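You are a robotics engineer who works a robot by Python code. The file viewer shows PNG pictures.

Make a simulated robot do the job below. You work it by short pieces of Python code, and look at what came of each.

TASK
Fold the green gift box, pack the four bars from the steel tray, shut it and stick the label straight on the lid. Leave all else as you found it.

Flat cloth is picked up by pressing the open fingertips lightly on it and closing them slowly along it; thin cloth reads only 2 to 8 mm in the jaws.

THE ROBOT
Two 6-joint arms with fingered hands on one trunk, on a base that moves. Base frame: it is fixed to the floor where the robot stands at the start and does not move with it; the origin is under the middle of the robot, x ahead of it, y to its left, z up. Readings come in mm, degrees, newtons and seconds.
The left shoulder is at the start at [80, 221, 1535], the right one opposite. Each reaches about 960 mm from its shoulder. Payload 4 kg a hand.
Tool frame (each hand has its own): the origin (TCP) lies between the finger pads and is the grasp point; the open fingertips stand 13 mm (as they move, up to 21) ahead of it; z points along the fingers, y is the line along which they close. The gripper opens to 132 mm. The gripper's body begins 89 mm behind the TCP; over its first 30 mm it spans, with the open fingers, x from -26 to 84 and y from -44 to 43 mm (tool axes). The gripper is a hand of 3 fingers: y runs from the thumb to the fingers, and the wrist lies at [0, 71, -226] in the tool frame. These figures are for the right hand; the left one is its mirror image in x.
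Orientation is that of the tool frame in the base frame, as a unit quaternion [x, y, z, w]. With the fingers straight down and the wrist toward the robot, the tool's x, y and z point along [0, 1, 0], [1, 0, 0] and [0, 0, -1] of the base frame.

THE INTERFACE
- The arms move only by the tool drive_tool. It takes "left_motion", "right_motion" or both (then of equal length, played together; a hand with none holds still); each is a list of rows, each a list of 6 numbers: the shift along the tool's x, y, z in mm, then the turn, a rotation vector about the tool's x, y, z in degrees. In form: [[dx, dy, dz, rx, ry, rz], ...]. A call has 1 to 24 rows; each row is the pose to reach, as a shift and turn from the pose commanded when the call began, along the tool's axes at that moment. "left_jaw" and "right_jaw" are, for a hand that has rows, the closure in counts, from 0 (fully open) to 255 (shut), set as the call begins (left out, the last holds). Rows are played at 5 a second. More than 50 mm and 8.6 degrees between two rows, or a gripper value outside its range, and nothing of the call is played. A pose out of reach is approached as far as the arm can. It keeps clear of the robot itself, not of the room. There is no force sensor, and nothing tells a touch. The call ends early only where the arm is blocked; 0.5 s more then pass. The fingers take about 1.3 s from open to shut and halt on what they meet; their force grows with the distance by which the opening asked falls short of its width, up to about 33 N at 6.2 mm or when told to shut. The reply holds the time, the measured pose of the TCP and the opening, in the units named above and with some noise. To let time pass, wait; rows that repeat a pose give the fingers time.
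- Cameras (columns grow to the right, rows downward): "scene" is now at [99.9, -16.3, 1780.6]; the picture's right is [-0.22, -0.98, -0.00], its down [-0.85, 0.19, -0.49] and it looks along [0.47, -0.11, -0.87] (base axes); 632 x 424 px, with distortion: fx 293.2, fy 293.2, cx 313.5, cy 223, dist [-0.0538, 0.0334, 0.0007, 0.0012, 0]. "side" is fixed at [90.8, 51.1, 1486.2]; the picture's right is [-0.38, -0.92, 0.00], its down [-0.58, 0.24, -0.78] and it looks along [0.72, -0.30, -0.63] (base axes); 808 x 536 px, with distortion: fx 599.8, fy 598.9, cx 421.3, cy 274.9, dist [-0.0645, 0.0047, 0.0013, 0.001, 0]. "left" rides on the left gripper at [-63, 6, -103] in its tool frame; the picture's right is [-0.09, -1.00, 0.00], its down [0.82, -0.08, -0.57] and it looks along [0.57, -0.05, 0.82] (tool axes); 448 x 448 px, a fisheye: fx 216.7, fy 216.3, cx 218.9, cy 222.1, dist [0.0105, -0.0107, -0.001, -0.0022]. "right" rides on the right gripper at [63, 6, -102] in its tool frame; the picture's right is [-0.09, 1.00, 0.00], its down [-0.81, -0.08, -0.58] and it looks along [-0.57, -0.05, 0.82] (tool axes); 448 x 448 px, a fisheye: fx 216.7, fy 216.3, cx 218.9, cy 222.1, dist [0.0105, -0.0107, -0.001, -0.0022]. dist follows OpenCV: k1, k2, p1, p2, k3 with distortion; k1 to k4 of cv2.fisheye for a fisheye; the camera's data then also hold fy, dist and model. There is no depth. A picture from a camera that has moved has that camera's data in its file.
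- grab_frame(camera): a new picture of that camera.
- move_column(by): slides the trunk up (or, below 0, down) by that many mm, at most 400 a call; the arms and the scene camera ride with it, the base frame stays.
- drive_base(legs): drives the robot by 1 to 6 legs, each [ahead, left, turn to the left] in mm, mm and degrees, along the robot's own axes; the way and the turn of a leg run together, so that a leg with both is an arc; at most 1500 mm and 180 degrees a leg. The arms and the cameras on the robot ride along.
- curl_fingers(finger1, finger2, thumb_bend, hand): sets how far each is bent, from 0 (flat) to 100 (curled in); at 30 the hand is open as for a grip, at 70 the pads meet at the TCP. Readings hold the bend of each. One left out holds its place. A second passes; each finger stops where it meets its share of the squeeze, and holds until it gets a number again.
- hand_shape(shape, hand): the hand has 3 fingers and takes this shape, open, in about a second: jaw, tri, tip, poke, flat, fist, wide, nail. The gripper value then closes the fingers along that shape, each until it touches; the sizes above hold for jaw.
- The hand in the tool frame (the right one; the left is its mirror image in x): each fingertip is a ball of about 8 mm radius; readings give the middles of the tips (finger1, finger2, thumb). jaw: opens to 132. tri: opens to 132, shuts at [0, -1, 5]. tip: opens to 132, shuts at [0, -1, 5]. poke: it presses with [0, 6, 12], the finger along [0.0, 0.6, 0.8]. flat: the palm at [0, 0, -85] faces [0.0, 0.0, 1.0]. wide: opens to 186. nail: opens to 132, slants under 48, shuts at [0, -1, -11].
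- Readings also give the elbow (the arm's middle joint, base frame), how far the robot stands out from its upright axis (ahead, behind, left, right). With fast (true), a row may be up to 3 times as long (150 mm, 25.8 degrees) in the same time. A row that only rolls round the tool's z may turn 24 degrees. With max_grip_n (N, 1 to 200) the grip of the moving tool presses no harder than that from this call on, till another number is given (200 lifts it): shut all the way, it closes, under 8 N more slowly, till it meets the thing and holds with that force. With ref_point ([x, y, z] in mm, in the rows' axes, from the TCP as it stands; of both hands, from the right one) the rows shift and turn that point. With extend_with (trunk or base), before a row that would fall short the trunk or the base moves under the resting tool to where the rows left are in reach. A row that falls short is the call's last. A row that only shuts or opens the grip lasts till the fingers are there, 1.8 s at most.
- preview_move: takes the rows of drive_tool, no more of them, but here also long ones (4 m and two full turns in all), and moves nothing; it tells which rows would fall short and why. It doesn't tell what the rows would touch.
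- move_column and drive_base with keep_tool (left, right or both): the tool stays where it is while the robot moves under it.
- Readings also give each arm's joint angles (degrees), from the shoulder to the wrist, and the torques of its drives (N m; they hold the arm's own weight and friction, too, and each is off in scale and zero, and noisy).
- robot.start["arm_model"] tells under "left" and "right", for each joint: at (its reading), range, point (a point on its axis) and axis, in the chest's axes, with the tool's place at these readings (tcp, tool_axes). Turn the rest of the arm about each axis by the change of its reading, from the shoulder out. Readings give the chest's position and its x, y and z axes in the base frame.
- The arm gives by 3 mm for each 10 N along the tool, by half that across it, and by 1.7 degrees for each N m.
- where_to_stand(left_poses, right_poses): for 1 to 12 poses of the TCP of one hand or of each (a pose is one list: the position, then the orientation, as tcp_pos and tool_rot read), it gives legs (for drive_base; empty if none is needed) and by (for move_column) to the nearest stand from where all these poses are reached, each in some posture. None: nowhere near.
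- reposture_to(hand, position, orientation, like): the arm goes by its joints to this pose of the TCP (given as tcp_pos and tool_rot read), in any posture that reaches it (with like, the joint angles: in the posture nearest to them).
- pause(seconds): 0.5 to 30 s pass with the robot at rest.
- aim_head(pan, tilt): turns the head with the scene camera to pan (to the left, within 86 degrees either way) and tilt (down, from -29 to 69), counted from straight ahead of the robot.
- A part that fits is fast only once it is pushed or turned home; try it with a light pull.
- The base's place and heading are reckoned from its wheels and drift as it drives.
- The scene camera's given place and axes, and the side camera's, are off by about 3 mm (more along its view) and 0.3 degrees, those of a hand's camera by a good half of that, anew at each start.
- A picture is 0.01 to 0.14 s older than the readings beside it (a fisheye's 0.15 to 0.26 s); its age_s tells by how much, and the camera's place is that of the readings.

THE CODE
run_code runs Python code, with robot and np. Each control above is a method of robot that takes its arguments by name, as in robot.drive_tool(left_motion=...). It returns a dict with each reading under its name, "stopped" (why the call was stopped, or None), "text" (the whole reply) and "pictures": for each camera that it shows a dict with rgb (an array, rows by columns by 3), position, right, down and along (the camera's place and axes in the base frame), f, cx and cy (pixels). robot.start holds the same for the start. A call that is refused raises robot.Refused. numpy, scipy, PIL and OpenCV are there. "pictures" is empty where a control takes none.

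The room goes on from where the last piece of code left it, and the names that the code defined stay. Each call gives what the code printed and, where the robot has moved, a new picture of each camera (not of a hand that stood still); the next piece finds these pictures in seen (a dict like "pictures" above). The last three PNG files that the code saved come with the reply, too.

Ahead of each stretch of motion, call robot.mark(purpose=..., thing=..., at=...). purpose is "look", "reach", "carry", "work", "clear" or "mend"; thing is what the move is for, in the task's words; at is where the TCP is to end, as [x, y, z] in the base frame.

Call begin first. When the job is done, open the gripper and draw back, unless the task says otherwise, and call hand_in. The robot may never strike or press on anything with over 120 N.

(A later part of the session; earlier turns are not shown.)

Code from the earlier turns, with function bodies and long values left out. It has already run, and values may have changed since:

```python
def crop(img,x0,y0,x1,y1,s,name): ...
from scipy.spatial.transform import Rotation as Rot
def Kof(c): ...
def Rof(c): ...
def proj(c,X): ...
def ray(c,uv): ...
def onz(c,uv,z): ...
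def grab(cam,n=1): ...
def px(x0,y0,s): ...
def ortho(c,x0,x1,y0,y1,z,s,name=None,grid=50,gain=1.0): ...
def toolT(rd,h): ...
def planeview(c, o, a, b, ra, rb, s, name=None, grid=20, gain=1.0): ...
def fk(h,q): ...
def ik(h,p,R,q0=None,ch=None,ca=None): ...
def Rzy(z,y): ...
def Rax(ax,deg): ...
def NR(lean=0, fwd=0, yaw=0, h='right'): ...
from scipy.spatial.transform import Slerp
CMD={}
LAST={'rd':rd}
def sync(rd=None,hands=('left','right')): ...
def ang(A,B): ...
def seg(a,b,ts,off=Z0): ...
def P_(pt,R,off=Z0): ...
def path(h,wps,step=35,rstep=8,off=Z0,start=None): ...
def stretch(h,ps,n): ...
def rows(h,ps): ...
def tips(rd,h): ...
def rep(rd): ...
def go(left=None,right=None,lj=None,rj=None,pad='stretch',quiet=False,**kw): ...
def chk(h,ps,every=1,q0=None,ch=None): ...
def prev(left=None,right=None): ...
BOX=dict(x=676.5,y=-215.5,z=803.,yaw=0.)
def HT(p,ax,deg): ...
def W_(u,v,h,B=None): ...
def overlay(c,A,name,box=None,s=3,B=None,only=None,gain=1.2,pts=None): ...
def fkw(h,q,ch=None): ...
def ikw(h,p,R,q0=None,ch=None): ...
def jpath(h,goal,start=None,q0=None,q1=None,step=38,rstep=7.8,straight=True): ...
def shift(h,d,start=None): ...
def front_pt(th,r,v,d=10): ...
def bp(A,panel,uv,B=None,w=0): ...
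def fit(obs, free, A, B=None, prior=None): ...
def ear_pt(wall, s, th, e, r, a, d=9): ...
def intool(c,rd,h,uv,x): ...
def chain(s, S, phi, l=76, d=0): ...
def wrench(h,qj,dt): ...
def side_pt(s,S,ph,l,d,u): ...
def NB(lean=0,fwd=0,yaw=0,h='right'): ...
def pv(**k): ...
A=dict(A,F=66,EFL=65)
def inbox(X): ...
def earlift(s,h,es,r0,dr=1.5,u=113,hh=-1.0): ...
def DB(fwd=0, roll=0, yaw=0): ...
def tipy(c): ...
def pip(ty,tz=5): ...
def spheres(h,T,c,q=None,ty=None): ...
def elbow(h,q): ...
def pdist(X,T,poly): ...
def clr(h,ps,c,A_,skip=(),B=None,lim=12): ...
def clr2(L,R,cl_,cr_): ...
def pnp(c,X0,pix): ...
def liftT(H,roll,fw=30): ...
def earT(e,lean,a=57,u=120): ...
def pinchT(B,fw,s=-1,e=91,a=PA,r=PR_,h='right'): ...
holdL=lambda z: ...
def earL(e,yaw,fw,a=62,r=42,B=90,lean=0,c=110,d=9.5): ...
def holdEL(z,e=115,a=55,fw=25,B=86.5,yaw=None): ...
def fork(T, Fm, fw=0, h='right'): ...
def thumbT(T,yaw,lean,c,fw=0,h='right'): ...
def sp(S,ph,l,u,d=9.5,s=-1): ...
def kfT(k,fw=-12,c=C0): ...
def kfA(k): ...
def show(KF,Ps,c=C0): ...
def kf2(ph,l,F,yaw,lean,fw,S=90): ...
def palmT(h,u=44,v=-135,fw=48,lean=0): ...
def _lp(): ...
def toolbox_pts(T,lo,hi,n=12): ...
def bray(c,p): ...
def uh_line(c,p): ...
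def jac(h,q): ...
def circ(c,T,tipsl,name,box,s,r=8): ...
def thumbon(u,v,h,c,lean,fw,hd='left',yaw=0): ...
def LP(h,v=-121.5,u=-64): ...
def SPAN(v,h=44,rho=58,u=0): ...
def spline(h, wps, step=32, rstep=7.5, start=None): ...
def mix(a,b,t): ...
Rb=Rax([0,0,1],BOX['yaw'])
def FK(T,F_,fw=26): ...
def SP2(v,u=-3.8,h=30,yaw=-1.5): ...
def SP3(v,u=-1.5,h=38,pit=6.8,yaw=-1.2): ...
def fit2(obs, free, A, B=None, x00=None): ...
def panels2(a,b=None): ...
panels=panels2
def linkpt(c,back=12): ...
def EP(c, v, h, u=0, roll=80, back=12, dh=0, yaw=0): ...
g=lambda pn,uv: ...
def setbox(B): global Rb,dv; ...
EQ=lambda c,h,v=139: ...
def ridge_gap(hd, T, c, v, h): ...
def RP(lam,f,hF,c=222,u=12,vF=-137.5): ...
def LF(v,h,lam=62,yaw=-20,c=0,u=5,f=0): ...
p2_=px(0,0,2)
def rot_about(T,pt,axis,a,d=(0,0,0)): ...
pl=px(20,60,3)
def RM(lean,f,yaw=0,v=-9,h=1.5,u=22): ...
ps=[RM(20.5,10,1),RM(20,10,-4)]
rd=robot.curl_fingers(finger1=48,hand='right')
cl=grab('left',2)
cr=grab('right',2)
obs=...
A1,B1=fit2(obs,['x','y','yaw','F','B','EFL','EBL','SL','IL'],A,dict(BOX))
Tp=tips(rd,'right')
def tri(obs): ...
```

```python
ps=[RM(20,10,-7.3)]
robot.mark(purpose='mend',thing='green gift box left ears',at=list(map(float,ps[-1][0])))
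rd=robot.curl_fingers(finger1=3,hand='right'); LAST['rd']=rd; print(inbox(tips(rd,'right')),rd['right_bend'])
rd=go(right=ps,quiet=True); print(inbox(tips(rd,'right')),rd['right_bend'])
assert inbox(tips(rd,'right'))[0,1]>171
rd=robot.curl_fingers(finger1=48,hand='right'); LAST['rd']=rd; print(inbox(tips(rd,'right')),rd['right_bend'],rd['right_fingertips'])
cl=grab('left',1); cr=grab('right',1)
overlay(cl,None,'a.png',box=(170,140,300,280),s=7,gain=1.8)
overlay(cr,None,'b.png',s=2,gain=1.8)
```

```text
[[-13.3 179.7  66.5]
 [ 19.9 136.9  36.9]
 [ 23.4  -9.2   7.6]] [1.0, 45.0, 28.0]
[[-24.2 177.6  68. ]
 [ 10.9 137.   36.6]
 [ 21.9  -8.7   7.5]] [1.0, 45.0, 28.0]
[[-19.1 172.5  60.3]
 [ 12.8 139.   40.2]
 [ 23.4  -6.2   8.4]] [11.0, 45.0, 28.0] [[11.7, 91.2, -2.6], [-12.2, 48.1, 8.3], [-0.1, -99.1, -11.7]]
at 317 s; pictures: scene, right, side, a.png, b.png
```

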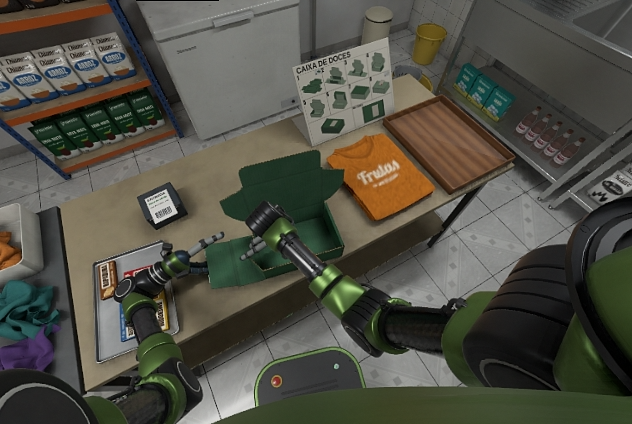

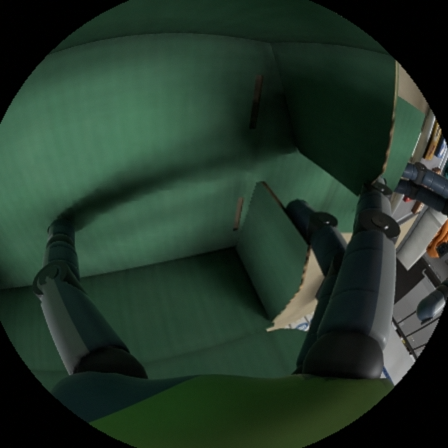

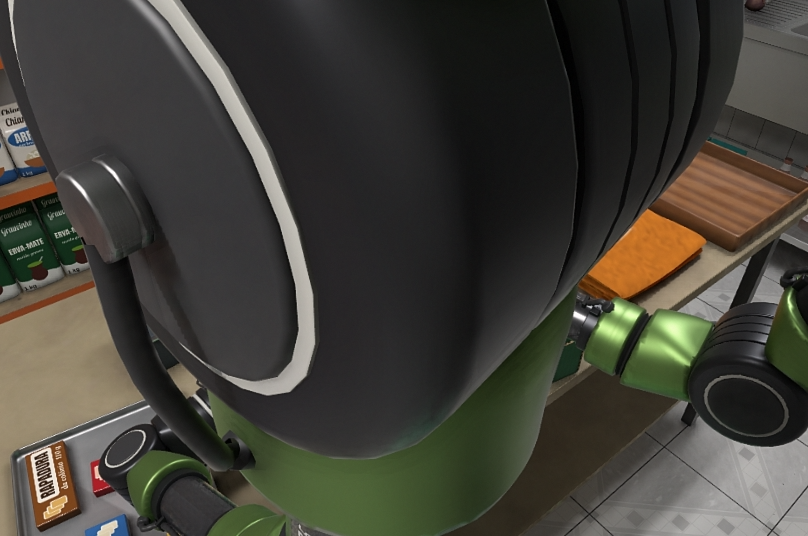

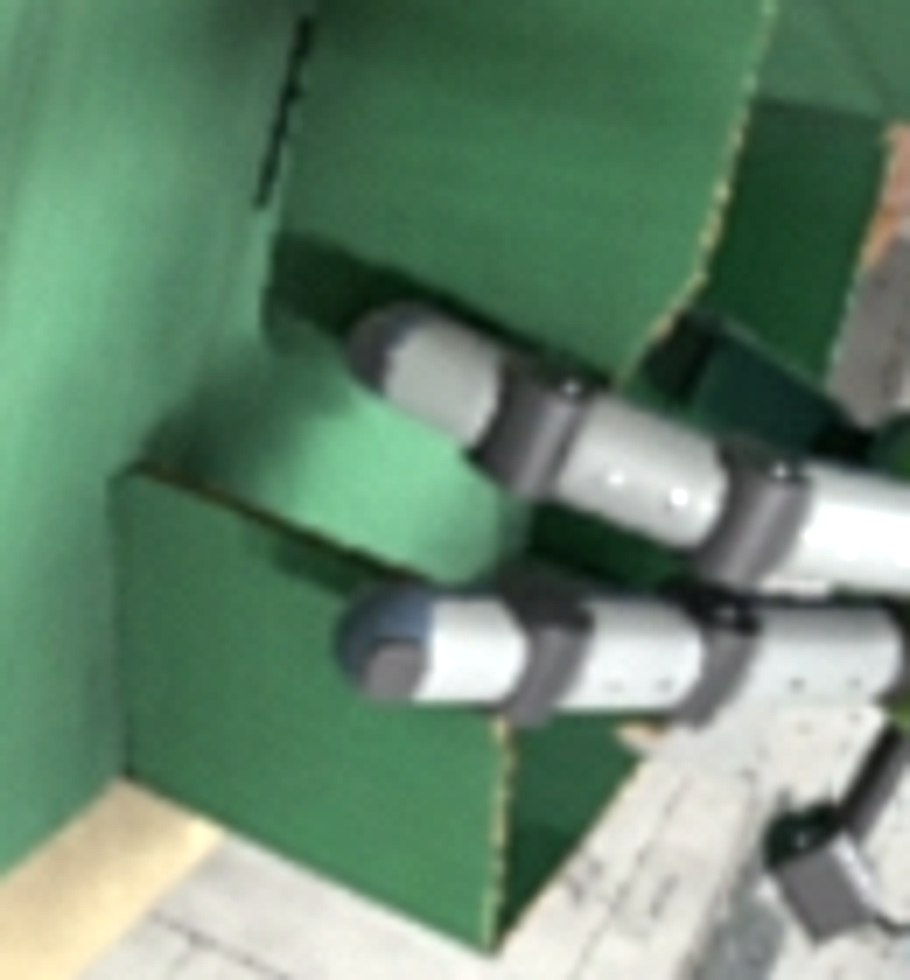

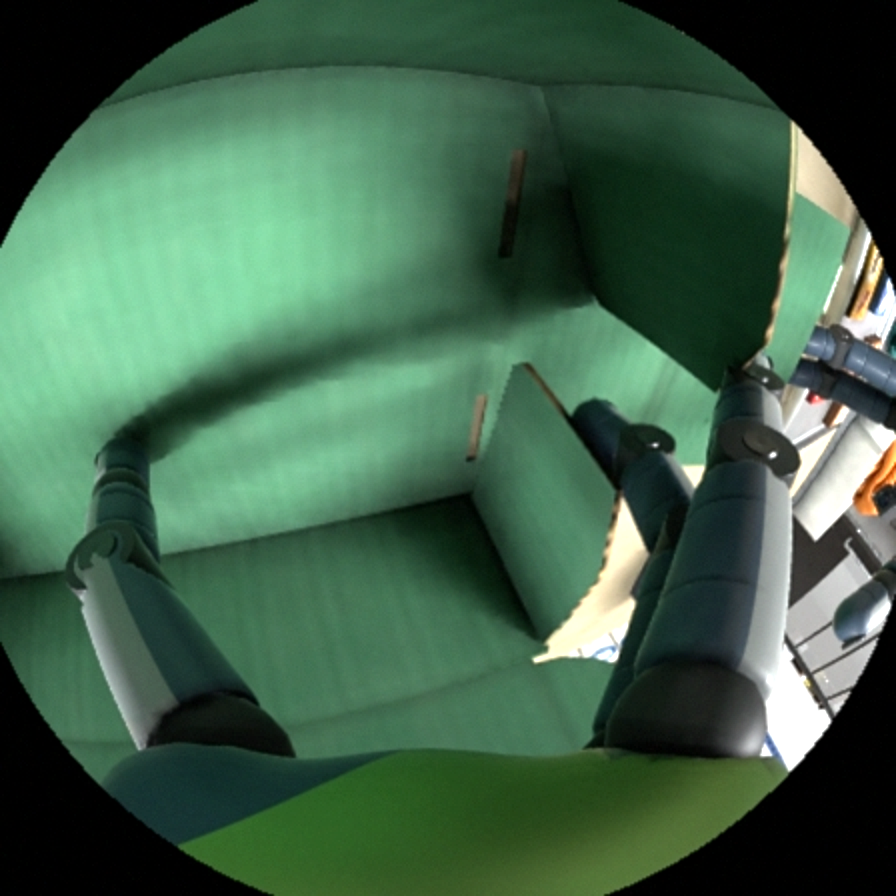

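```python
ps=[RM(l,10,y) for l,y in((21.2,-7.2),(22.4,-7),(23.5,-6.8),(24.5,-6.6))]
robot.mark(purpose='work',thing='green gift box left ears',at=list(map(float,ps[-1][0])))
rd=go(right=ps,quiet=True); print(inbox(tips(rd,'right')),rd['right_bend'],rd['right_fingertips'])
cl=grab('left',1); cr=grab('right',1)
overlay(cl,None,'a.png',box=(170,140,300,280),s=7,gain=1.8)
overlay(cr,None,'b.png',s=2,gain=1.8)
```

```text
[[-18.6 159.   60.3]
 [ 11.2 135.9  49.6]
 [ 22.8  -7.    9. ]] [24.0, 45.0, 29.0] [[12.4, 78.3, 4.5], [-12.2, 48.1, 8.3], [-0.1, -99.1, -11.7]]
at 319 s; pictures: scene, right, side, a.png, b.png
```

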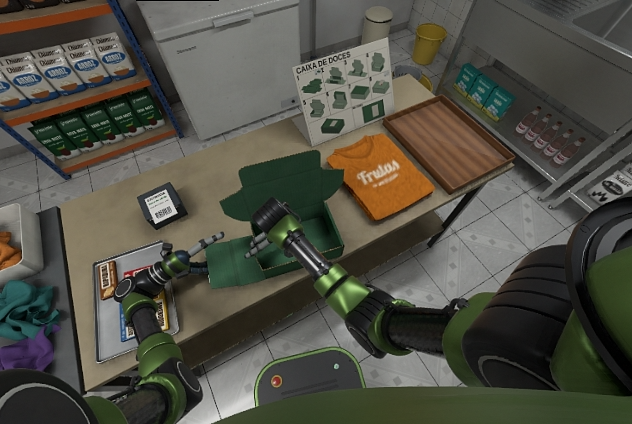

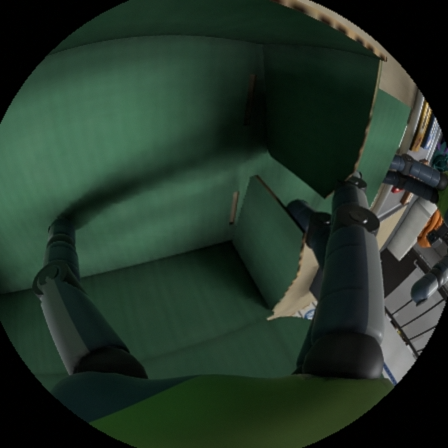

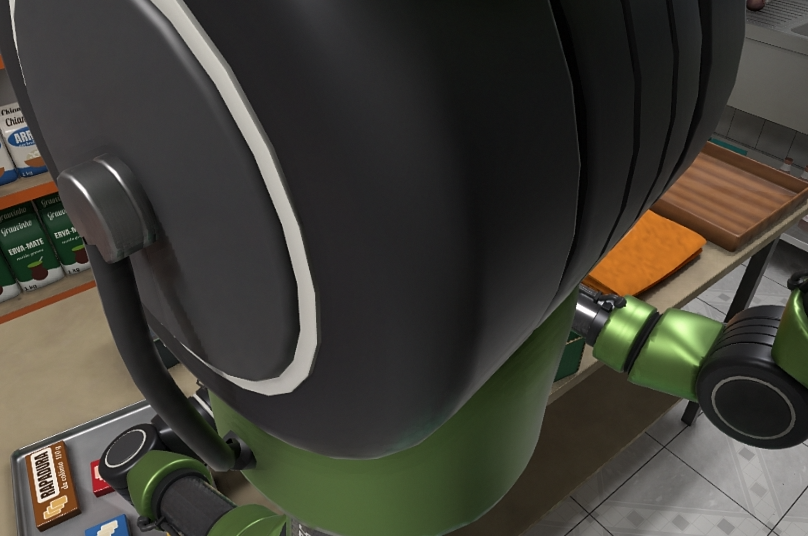

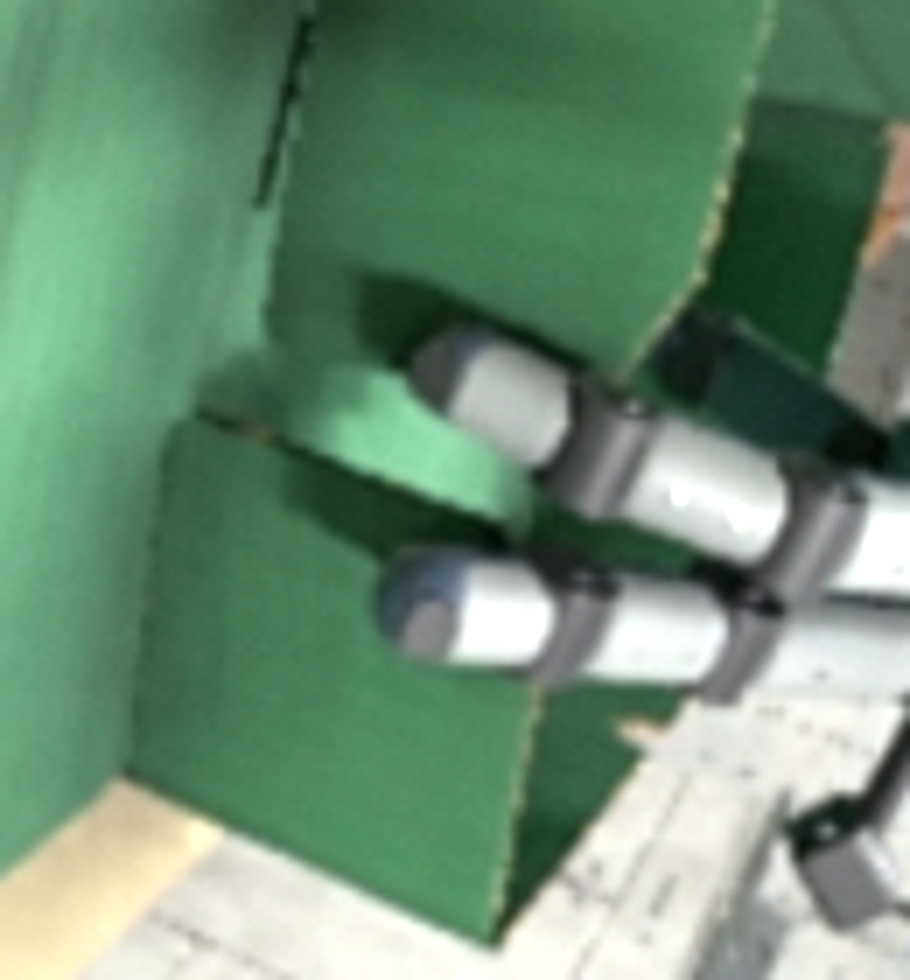

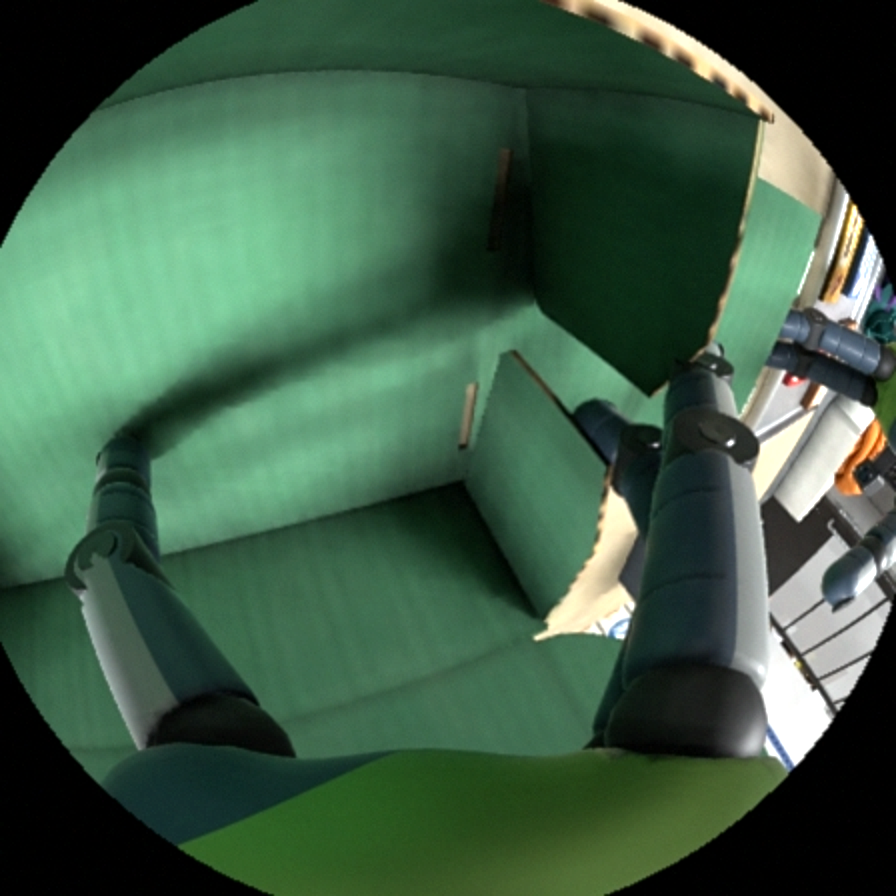

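```python
ps=[RM(l,10,y) for l,y in((25.5,-6.2),(26.5,-5.8),(27.3,-5.4),(28,-5))]
robot.mark(purpose='work',thing='green gift box left ears',at=list(map(float,ps[-1][0])))
rd=go(right=ps); print(inbox(tips(rd,'right')),rd['right_bend'],rd['right_fingertips'])
cl=grab('left',1); cr=grab('right',1)
overlay(cl,None,'a.png',box=(170,140,300,280),s=7,gain=1.8)
overlay(cr,None,'b.png',s=2,gain=1.8)
```

```text
t 320.4 stopped None chest [130.0, -212.2, 1440.6]
left tcp [639.9 -23.4 878.6] err [ 1.6  1.8 -0.6] aerr [-0.2 -0.  -0.4] w 130.8 q [28.9, 4.6, 0.0, 66.4, 100.2, -98.0, 72.1]
   tips [[638.2, 8.3, 810.2], [616.1, -0.4, 810.7], [655.3, -58.2, 943.0]] local [[-11.5, 74.3, 5.7], [12.2, 74.4, 4.5], [0.3, -74.7, 3.6]] tq [1.14, 8.08, -0.62, 8.39, 1.28, -0.5, 0.27]
right tcp [ 644.  -182.4  844.5] err [ 1.6 -1.1  5.8] aerr [-1.6 -0.6  0.1] w 147.3 q [-27.9, 10.6, 0.0, 84.9, -16.2, -89.8, -72.1]
   tips [[618.5, -125.2, 858.7], [645.8, -137.6, 860.6], [666.7, -273.9, 811.7]] local [[12.1, 61.9, 12.0], [-12.5, 45.5, 6.7], [-0.1, -99.1, -11.7]] tq [-0.49, 7.6, -0.63, 2.5, 0.61, -0.09, -0.17]
[[-11.7 145.1  56.7]
 [ 14.5 130.5  58.6]
 [ 23.8  -7.1   9.7]] [36.0, 47.0, 29.0] [[12.1, 61.9, 12.0], [-12.5, 45.5, 6.7], [-0.1, -99.1, -11.7]]
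at 321 s; pictures: scene, right, side, a.png, b.png
```

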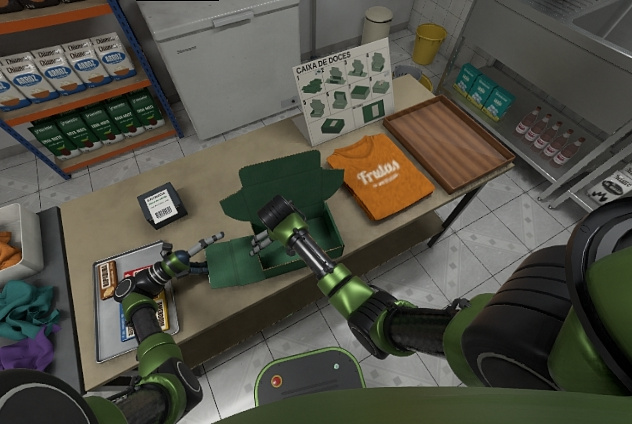

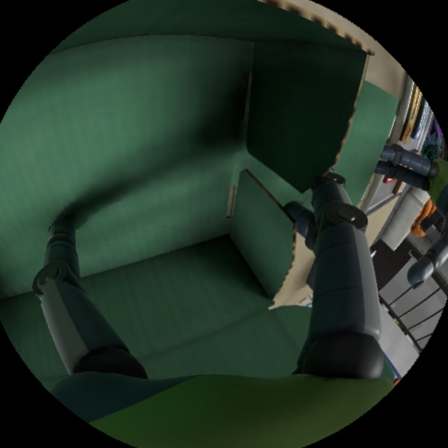

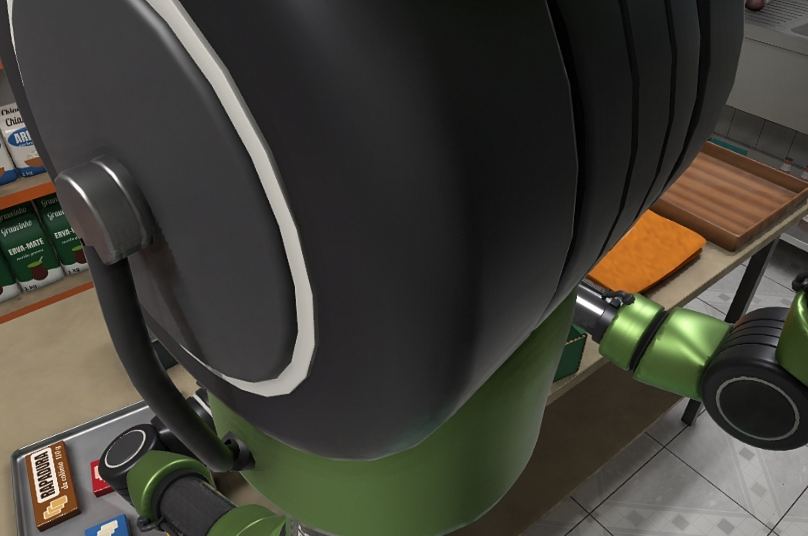

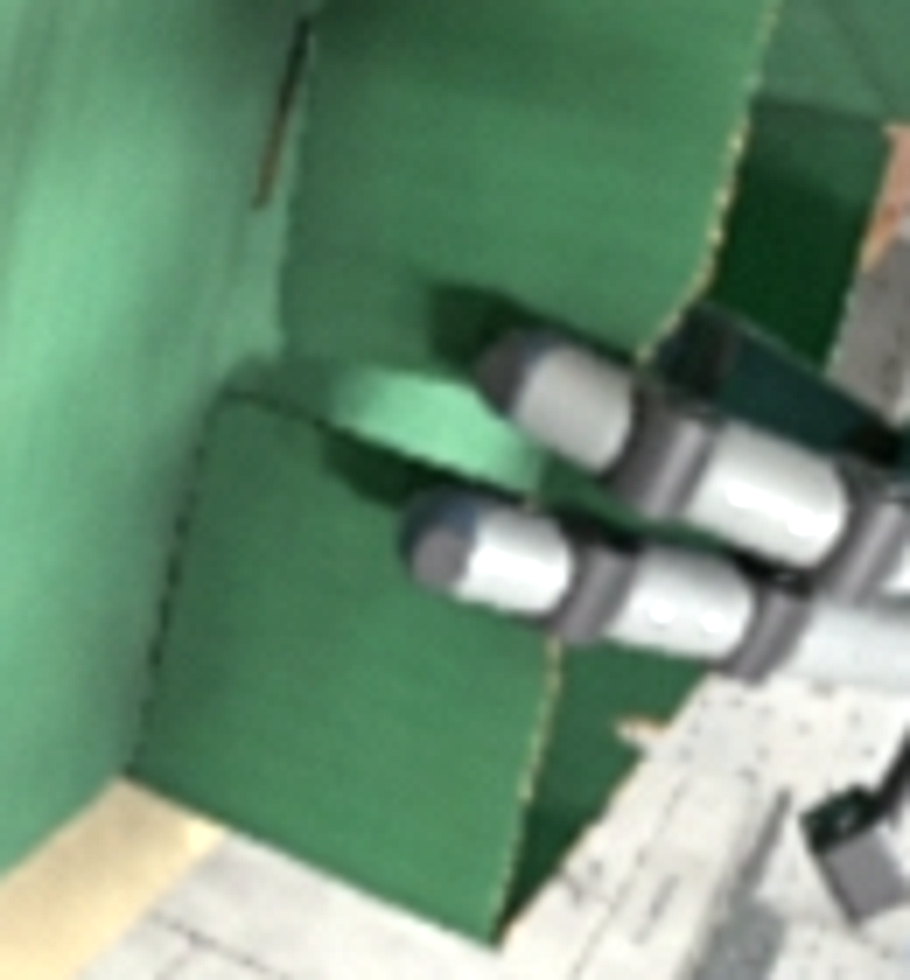

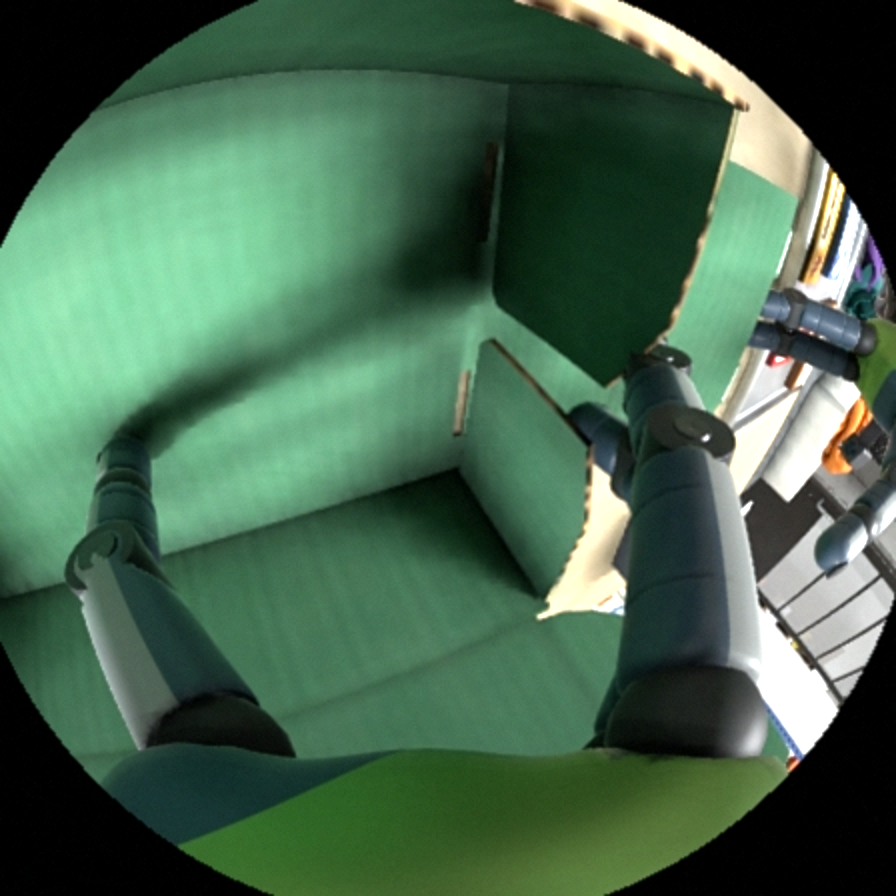

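```python
setbox(dict(x=642,y=-270.2,yaw=5.0)); du=Rb@np.array([1.,0,0]); A.update(F=88,B=84.5,EFL=88,EBL=90)
def ch2(S,ph,l,d=9.3,r=80.8):
    e=lambda a:np.array([np.cos(np.radians(a)),np.sin(np.radians(a))])
    X=r*e(S)+(7.2*e(S+ph/2)+l*e(S+ph) if r>80 else 0)+d*e(S+(ph if r>80 else 0)-90); return 127.5+X[0],X[1]
def LC(vh,R,u=-3,c=0): return P_(W_(u-2,vh[0]-1.5,vh[1]),R,[12,tipy(c),5])
print(inbox(tips(rd,'left')))
O=lambda lam,yaw:NB(lam,0,yaw,'left')
W=[LC((266,34),O(62,-20)),LC(ch2(20,17,56),O(63,-20)),LC(ch2(35,23,51),O(66,-21),u=-6),LC(ch2(52,26,42),O(70,-22),u=-10)]
L1=spline('left',W,step=22); chk('left',L1); print([inbox(p).round(0).tolist() for p,_ in W])
def Rs(T): # right hand as it is shaped now
    S,N=spheres('right',T,0,ty=(50,90)); return S,N
def hh(Ls,Rs_,c=0):
    best=(1e9,)
    for i,(a,b) in enumerate(zip(Ls,Rs_)):
        x,nx=spheres('left',a,c); y,ny=Rs(b); D=np.linalg.norm(x[:,None,:3]-y[None,:,:3],axis=2)-x[:,None,3]-y[None,:,3]; j,k=np.unravel_index(D.argmin(),D.shape)
        if D[j,k]<best[0]: best=(round(float(D[j,k]),1),i,nx[j],ny[k])
    print('hands',best)
hh(L1,[CMD['right']]*len(L1)); clr('left',L1,0,A,skip=('SL','PL','IL'),lim=25)
robot.mark(purpose='work',thing='green gift box left side panel',at=list(map(float,L1[-1][0])))
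rd=go(left=L1); print(inbox(tips(rd,'left')),inbox(tips(rd,'right')))
cl=grab('left',1); cr=grab('right',1)
A.update(SL=52,PL=13,IL=13)
overlay(cl,A,'a.png',s=2,gain=1.8)
overlay(cr,A,'b.png',s=2,gain=1.8)
```

```text
[[ 20.5 277.8   8.2]
 [ -2.3 271.    8.7]
 [ 31.7 210.1 141. ]]
left 5 rows; worst 0.0 qmin [ 19.9  -5.6   0.   73.9 101.  -95.2  76.8] qmax [ 27.7   2.1   0.   90.1 110.6 -84.9  83.3] end [ 19.9  -5.6   0.   90.1 110.6 -84.9  82.3]
[[[17.0, 240.0, 102.0]], [[16.0, 235.0, 126.0]], [[12.0, 213.0, 160.0]], [[7.0, 182.0, 181.0]]]
hands (54.2, 4, 'f10', 'f24')
left clear {}
t 322.9 stopped None chest [129.9, -212.3, 1440.6]
left tcp [633.9 -87.2 982.6] err [0.9 1.1 0. ] aerr [ 0.3  0.  -0. ] w 130.5 q [20.6, -5.8, 0.0, 90.7, 110.3, -85.6, 82.8]
   tips [[635.0, -63.8, 910.9], [613.4, -73.5, 911.2], [646.8, -113.4, 1051.4]] local [[-11.5, 74.3, 5.7], [12.2, 74.4, 4.5], [0.3, -74.7, 3.6]] tq [0.02, 5.25, -0.75, 9.01, 1.21, -0.3, 0.32]
right tcp [ 644.2 -182.5  844.8] err [ 1.8 -1.2  6.1] aerr [-1.5 -0.5 -0.1] w 144.3 q [-27.8, 10.7, 0.0, 84.9, -16.0, -89.9, -72.1]
   tips [[620.1, -128.4, 857.8], [645.9, -138.7, 862.2], [666.5, -274.0, 811.8]] local [[11.8, 58.3, 11.8], [-12.2, 45.2, 5.2], [-0.1, -99.1, -11.7]] tq [-0.89, 8.53, -0.55, 2.29, 0.62, -0.1, -0.11]
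[[ 11.  206.2 108.9]
 [-11.4 198.4 109.2]
 [ 18.4 155.8 249.4]] [[ -9.5 143.2  55.8]
 [ 15.3 130.6  60.2]
 [ 24.1  -5.9   9.8]]
at 323 s; pictures: scene, left, side, a.png, b.png
```

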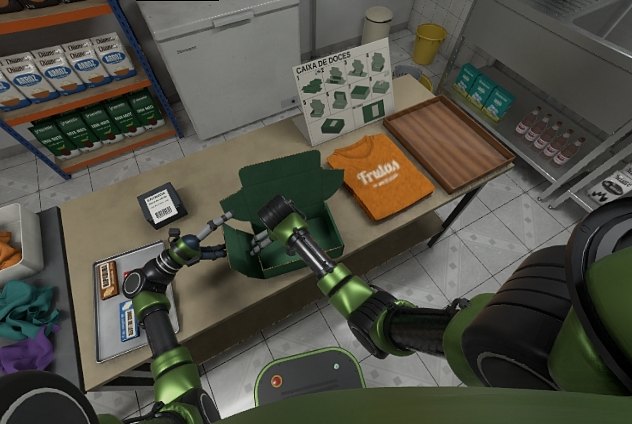

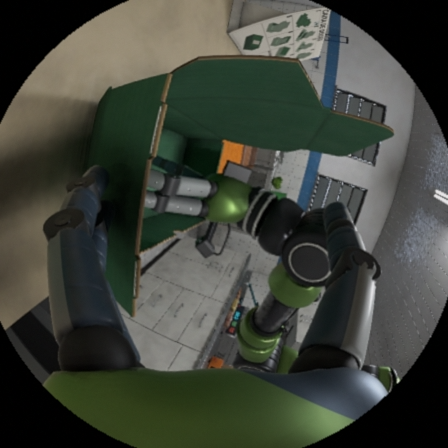

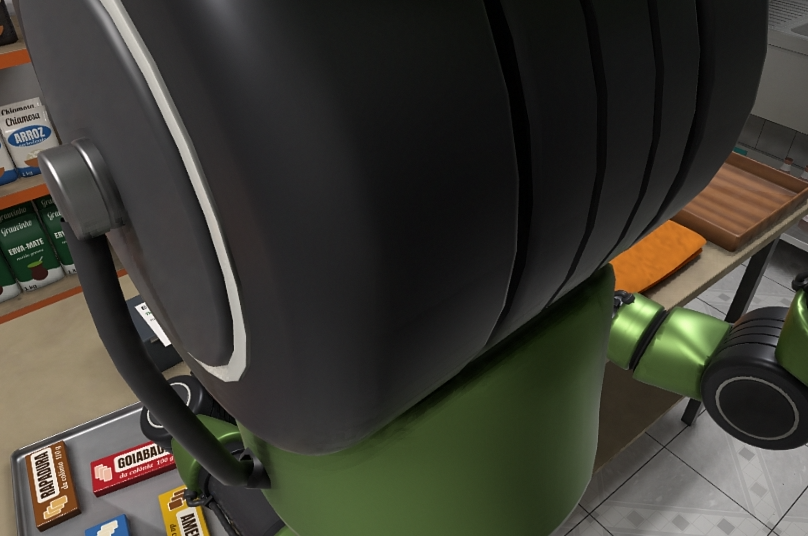

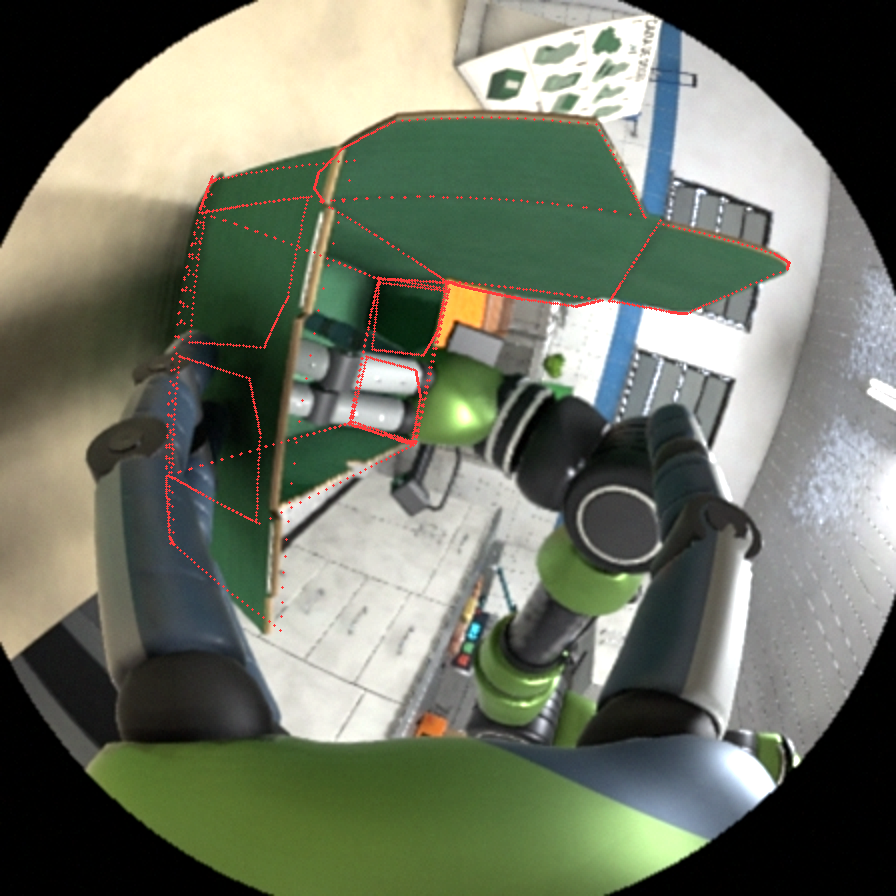

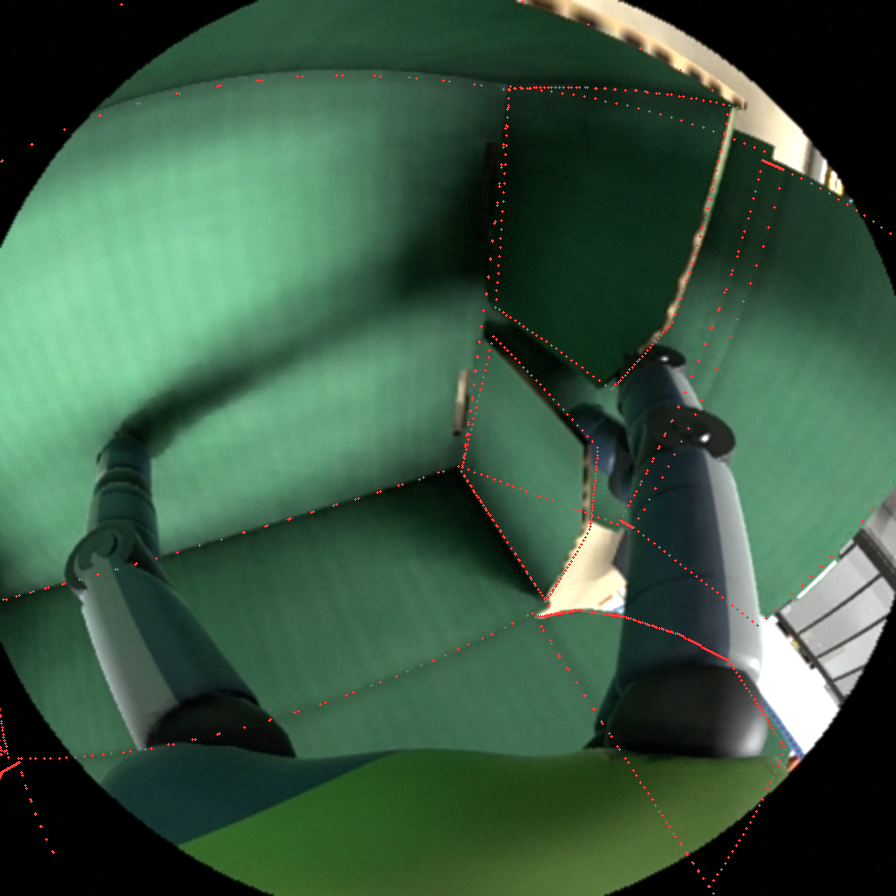

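```python
import inspect
sc=grab('scene',3); cl=grab('left',3); cr=grab('right',3); sd=grab('side',2)
overlay(sc,None,'a.png',box=(150,60,480,330),s=3)
overlay(cl,A,'b.png',s=2)
overlay(cr,A,'c.png',s=2)
rd=LAST['rd']
print(inbox(tips(rd,'left')), inbox(tips(rd,'right')))
print(rd['text'])
```

```text
[[ 11.  206.2 108.9]
 [-11.4 198.4 109.2]
 [ 18.4 155.8 249.4]] [[ -9.5 143.2  55.8]
 [ 15.3 130.6  60.2]
 [ 24.1  -5.9   9.8]]
clock: 322.9
left_tcp_pos: [633.9, -87.2, 982.6]
left_tool_rot: [-0.191, 0.798, -0.556, 0.134]
left_width: 130.5
left_shape: jaw
left_bend: [30.0, 30.0, 31.0]
left_fingertips: [[-11.5, 74.3, 5.7], [12.2, 74.4, 4.5], [0.3, -74.7, 3.6]]
left_joint angles: [20.6, -5.8, 0.0, 90.7, 110.3, -85.6, 82.8]
left_joint torques: [0.02, 5.25, -0.75, 9.01, 1.21, -0.3, 0.32]
left_elbow: [209.0, 6.5, 1064.7]
right_tcp_pos: [644.2, -182.5, 844.8]
right_tool_rot: [-0.105, 0.964, 0.234, 0.067]
right_width: 144.3
right_shape: fingers
right_bend: [38.0, 48.0, 29.0]
right_fingertips: [[11.8, 58.3, 11.8], [-12.2, 45.2, 5.2], [-0.1, -99.1, -11.7]]
right_joint angles: [-27.8, 10.7, 0.0, 84.9, -16.0, -89.9, -72.1]
right_joint torques: [-0.89, 8.53, -0.55, 2.29, 0.62, -0.1, -0.11]
right_elbow: [301.3, -386.0, 1079.9]
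left joints allow a turn about the tool's z of: [50.0, -70.0]
trunk travel left (down, up): [-693.0, 147.0]
robot x, y, heading: [132.4, -214.2, -0.0]
stands out: [549.0, 290.0, 403.0, 316.0]
chest position: [129.9, -212.3, 1440.6]
chest axes: [[1.0, -0.0055, -0.0009], [0.0055, 1.0, -0.0008], [0.0009, 0.0008, 1.0]]
head pan, tilt: [-12.8, 60.7]
at 323 s; pictures: a.png, b.png, c.png
```

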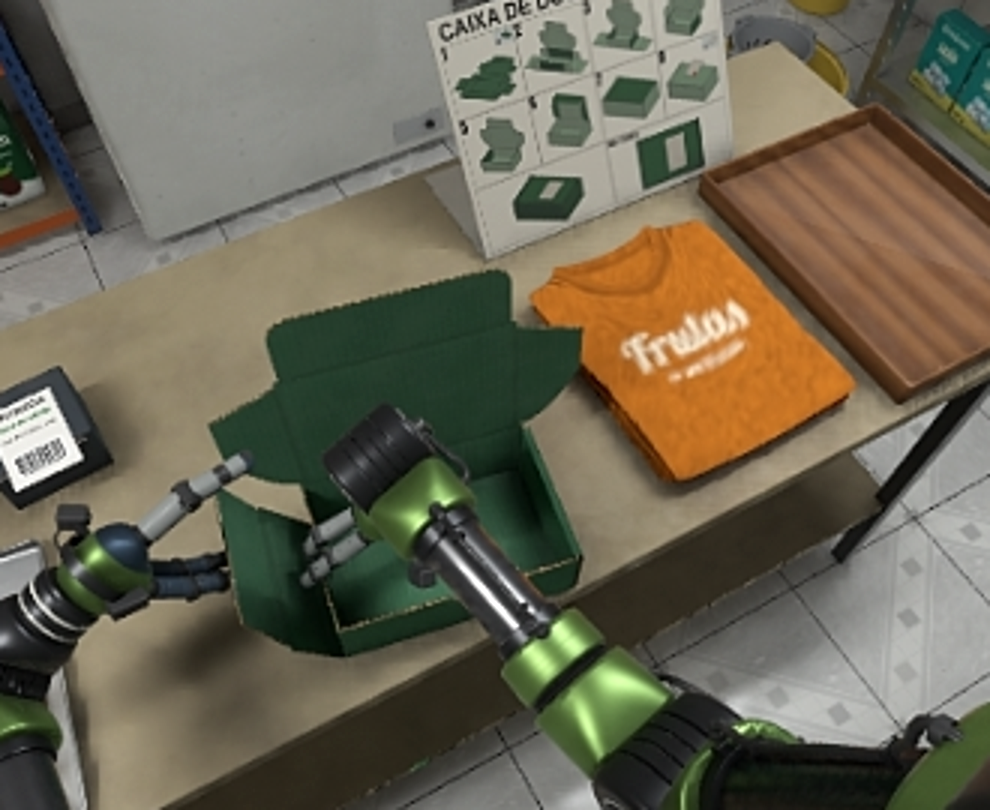

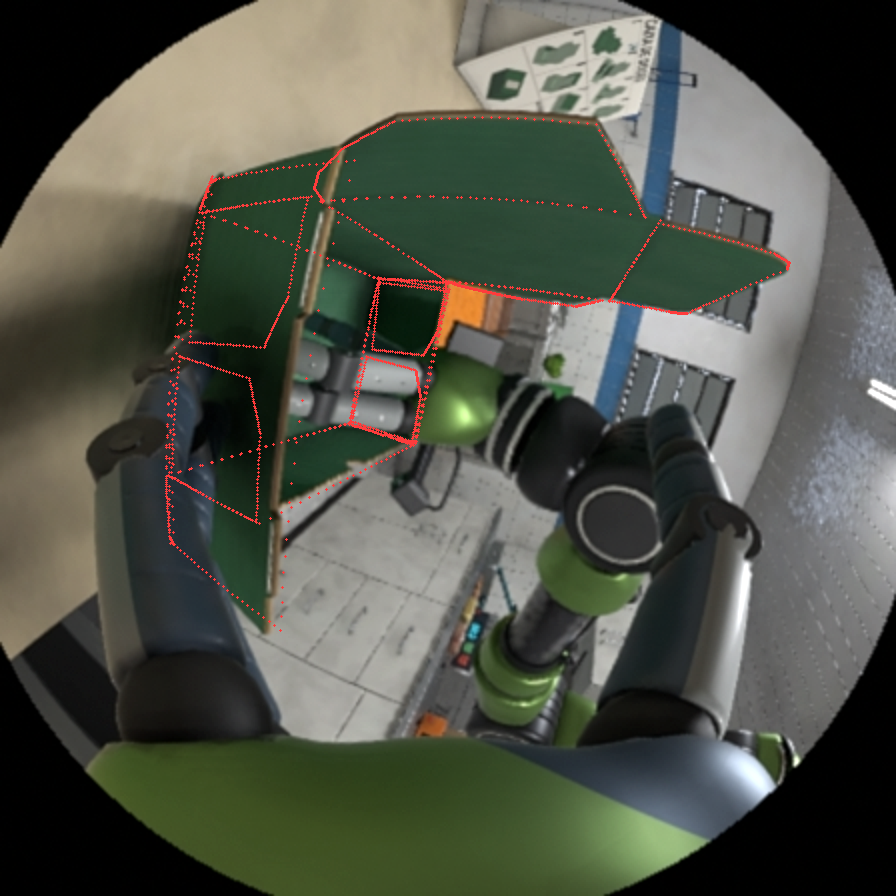

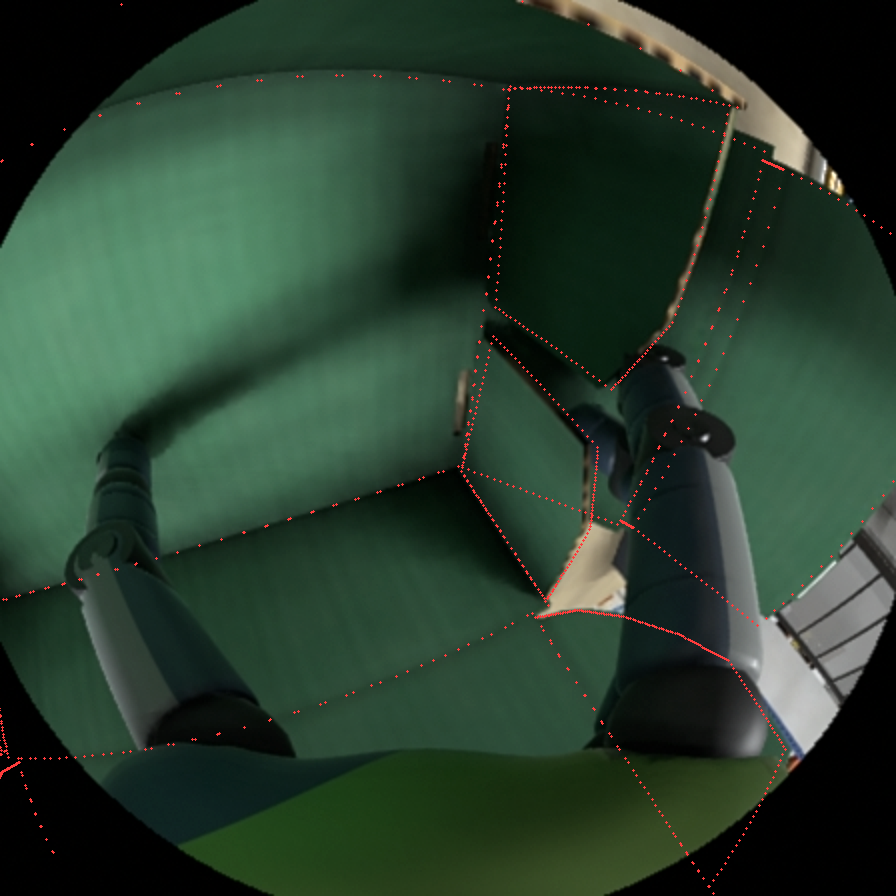

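```python
def Rs(T,tyf=46):
    S,N=spheres('right',T,0,ty=(tyf,95)); 
    i=N.index('th0'); S[i,:3]=T[0]+T[1]@[0,-99,-12]
    return S,N
def Bv(v): return Rb@np.array(v,float)
def DF(y,z):
    y=Bv(y); y/=np.linalg.norm(y); z=Bv(z); z=z-y*(z@y); z/=np.linalg.norm(z); return np.c_[np.cross(y,z),y,z]
R0=CMD['left'][1]; R1=DF((-np.sin(np.radians(33)),0.03,-np.cos(np.radians(33))),(0.38,-0.87,-0.32))
print(ang(R0,R1), Rb.T@R0, Rb.T@R1)
def Rm(t): return Slerp([0,1],Rot.from_matrix([R0,R1]))(t).as_matrix()
st=[(52,26,42,80.8),(53,25,36,80.8),(55,22,28,80.8),(58,18,18,80.8),(62,12,8,80.8),(67,4,-4,80.8),(73,0,0,75),(79,0,0,71),(85,0,0,68),(90,0,0,66)]
Lp=[];Rp=[];As=[]
for i,(S_,ph,l,r) in enumerate(st):
    t=(i+1)/len(st); vh=ch2(S_,ph,l,r=r); u=-9-22*t
    Lp.append(LC(vh,Rm(t),u)); ln=28+(80-28)*t; Rp.append(RM(ln,10,-5,v=-9-7*t))
    a=dict(A); a.update(SL=S_,PL=ph/2,IL=ph/2); As.append(a)
    print(i,np.round(vh,1),np.round(inbox(Rp[-1][0]+Rp[-1][1]@[12,46,5])),np.round(inbox(Lp[-1][0]+Lp[-1][1]@[0,-75,4])),np.round(inbox(Lp[-1][0]+Lp[-1][1]@[0,71,-226])))
print(np.round(inbox(CMD['left'][0]+CMD['left'][1]@[12,74,5]),1), CMD['right'][0]-RM(28,10,-5)[0])
clr('left',Lp,0,As,lim=20); 
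def clrR(ps,A_,lim=20,tyf=46):
    res={}
    for i,T in enumerate(ps):
        S,N=Rs(T,tyf); a=A_[i] if isinstance(A_,list) else A_
        D={k:pdist(S[:,:3],*v)-S[:,3]-1 for k,v in panels(a,None).items()}; D['table']=S[:,2]-S[:,3]-800
        for k,d in D.items():
            j=d.argmin()
            if d[j]<lim and (k not in res or d[j]<res[k][0]): res[k]=(round(float(d[j]),1),i,N[j])
    print('right clear',res)
clrR(Rp,As); clrR(Rp[-1:],As[-1:]); hh(Lp,Rs_=Rs) if False else None
def hh2(Ls,Rs_,cs,tyf=46):
    best=(1e9,)
    for i,(a,b) in enumerate(zip(Ls,Rs_)):
        x,nx=spheres('left',a,cs[i] if np.ndim(cs) else cs); y,ny=Rs(b,tyf); D=np.linalg.norm(x[:,None,:3]-y[None,:,:3],axis=2)-x[:,None,3]-y[None,:,3]; j,k=np.unravel_index(D.argmin(),D.shape)
        if D[j,k]<best[0]: best=(round(float(D[j,k]),1),i,nx[j],ny[k])
    print('hands',best)
hh2(Lp,Rp,0)
ql=chk('left',Lp); qr=chk('right',Rp)
```

```text
29.93488537365982 [[-0.9 -0.1  0.4]
 [-0.4  0.3 -0.9]
 [ 0.  -0.9 -0.3]] [[-0.7 -0.5  0.4]
 [-0.5  0.  -0.9]
 [ 0.5 -0.8 -0.3]]
0 [198.1 109.3] [[-13. 122.  64.]] [[ 23. 159. 249.]] [[-84. 402. 189.]]
1 [195.7 104.4] [[-14. 115.  76.]] [[ 28. 160. 243.]] [[-87. 400. 182.]]
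2 [192.1  98. ] [[-16. 107.  87.]] [[ 32. 161. 236.]] [[-90. 397. 174.]]
3 [186.5  90.4] [[-17.  97.  97.]] [[ 36. 160. 227.]] [[-93. 391. 165.]]
4 [179.3  83.1] [[-18.  87. 107.]] [[ 40. 157. 218.]] [[-97. 384. 155.]]
5 [169.1  74.3] [[-18.  76. 115.]] [[ 44. 151. 206.]] [[-100.  374.  145.]]
6 [158.3  69. ] [[-19.  64. 123.]] [[ 47. 145. 199.]] [[-104.  364.  138.]]
7 [150.2  67.9] [[-19.  52. 130.]] [[ 51. 142. 195.]] [[-107.  356.  135.]]
8 [142.7  66.9] [[-19.  39. 136.]] [[ 54. 139. 190.]] [[-111.  348.  132.]]
9 [136.8  66. ] [[-18.  25. 140.]] [[ 57. 138. 186.]] [[-115.  342.  130.]]
[[-12.  196.6 109.3]] [0.6 1.4 0. ]
left clear {'IL': (-1.0, 4, 'f10'), 'SL': (-1.2, 9, 'f10'), 'PL': (-0.9, 5, 'f10'), 'EFL': (-0.5, 9, 'f10')}
right clear {'base': (-7.3, 0, 'th0'), 'EFL': (-4.0, 0, 'f10'), 'EBL': (-8.5, 0, 'f20'), 'table': (-4.3, 0, 'th0'), 'PR': (4.8, 9, 'palm'), 'IR': (4.8, 9, 'palm'), 'EBR': (14.0, 9, 'palm'), 'SR': (10.5, 9, 'palm')}
right clear {'base': (-4.4, 0, 'th0'), 'EBR': (14.0, 0, 'palm'), 'SR': (10.5, 0, 'palm'), 'PR': (4.8, 0, 'palm'), 'IR': (4.8, 0, 'palm'), 'table': (-1.4, 0, 'th0')}
hands (65.8, 0, 'f10', 'f22')
left 10 rows; worst 0.0 qmin [ 10.4  -9.1   0.   82.7 111.2 -83.3  84.2] qmax [ 20.1  -5.8   0.   89.9 122.3 -61.3  87.9] end [ 10.4  -9.1   0.   82.8 122.3 -61.3  87.9]
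right 10 rows; worst 0.0 qmin [ -23.5    8.     0.    70.1   -8.8  -87.  -111.6] qmax [  3.9  13.1   0.   87.3  41.2 -84.5 -76.3] end [   3.9   13.1    0.    70.1   41.2  -86.6 -111.6]
at 323 s; pictures: none, as the robot has not moved
```

```python
Rp=[RM(28+49*(i+1)/10,10,-5,v=-9-6*(i+1)/10) for i in range(10)]
robot.mark(purpose='work',thing='green gift box: raise the left side wall over the ears',at=[float(x) for x in Lp[-1][0]])
rd=go(left=Lp,right=Rp)
print(inbox(tips(rd,'left')), inbox(tips(rd,'right')))
A.update(SL=90,PL=0,IL=0,EFL=90,EBL=90)
sc=grab('scene',3); cl=grab('left',3); cr=grab('right',3)
overlay(sc,A,'a.png',box=(170,110,400,300),s=4)
overlay(cl,A,'b.png',s=2)
overlay(cr,A,'c.png',s=2,gain=1.6)
```

```text
t 325.4 stopped None chest [131.0, -215.2, 1439.7]
left tcp [ 645.4 -125.   925. ] err [ 1.8  1.2 -0.9] aerr [ 0.4 -0.2 -0.1] w 130.4 q [11.3, -9.4, 0.0, 83.3, 121.6, -62.3, 88.3]
   tips [[615.8, -124.1, 855.6], [599.9, -137.8, 867.5], [687.4, -127.4, 986.9]] local [[-11.5, 74.3, 5.7], [12.6, 73.1, 6.0], [0.3, -74.7, 3.6]] tq [-0.12, 4.8, -0.61, 8.62, 1.1, -0.91, 0.64]
right tcp [ 644.2 -255.3  902. ] err [ 1.9 -5.3  3.2] aerr [-0.8 -0.9 -0.5] w 134.9 q [2.5, 10.8, 0.0, 76.3, 37.4, -86.6, -108.3]
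   tips [[619.2, -232.6, 946.6], [646.0, -238.8, 944.4], [666.0, -284.3, 813.3]] local [[12.1, 52.7, 14.2], [-12.4, 43.5, 5.6], [0.3, -95.4, -9.4]] tq [-2.43, 8.3, -0.47, 1.86, 0.02, -0.43, -0.14]
[[-13.3 147.8  53.6]
 [-30.4 135.6  65.5]
 [ 57.6 138.3 184.9]] [[-19.4  39.4 144.6]
 [  6.7  30.9 142.4]
 [ 22.7 -16.1  11.3]]
at 325 s; pictures: scene, right, left, side, a.png, b.png, c.png
```

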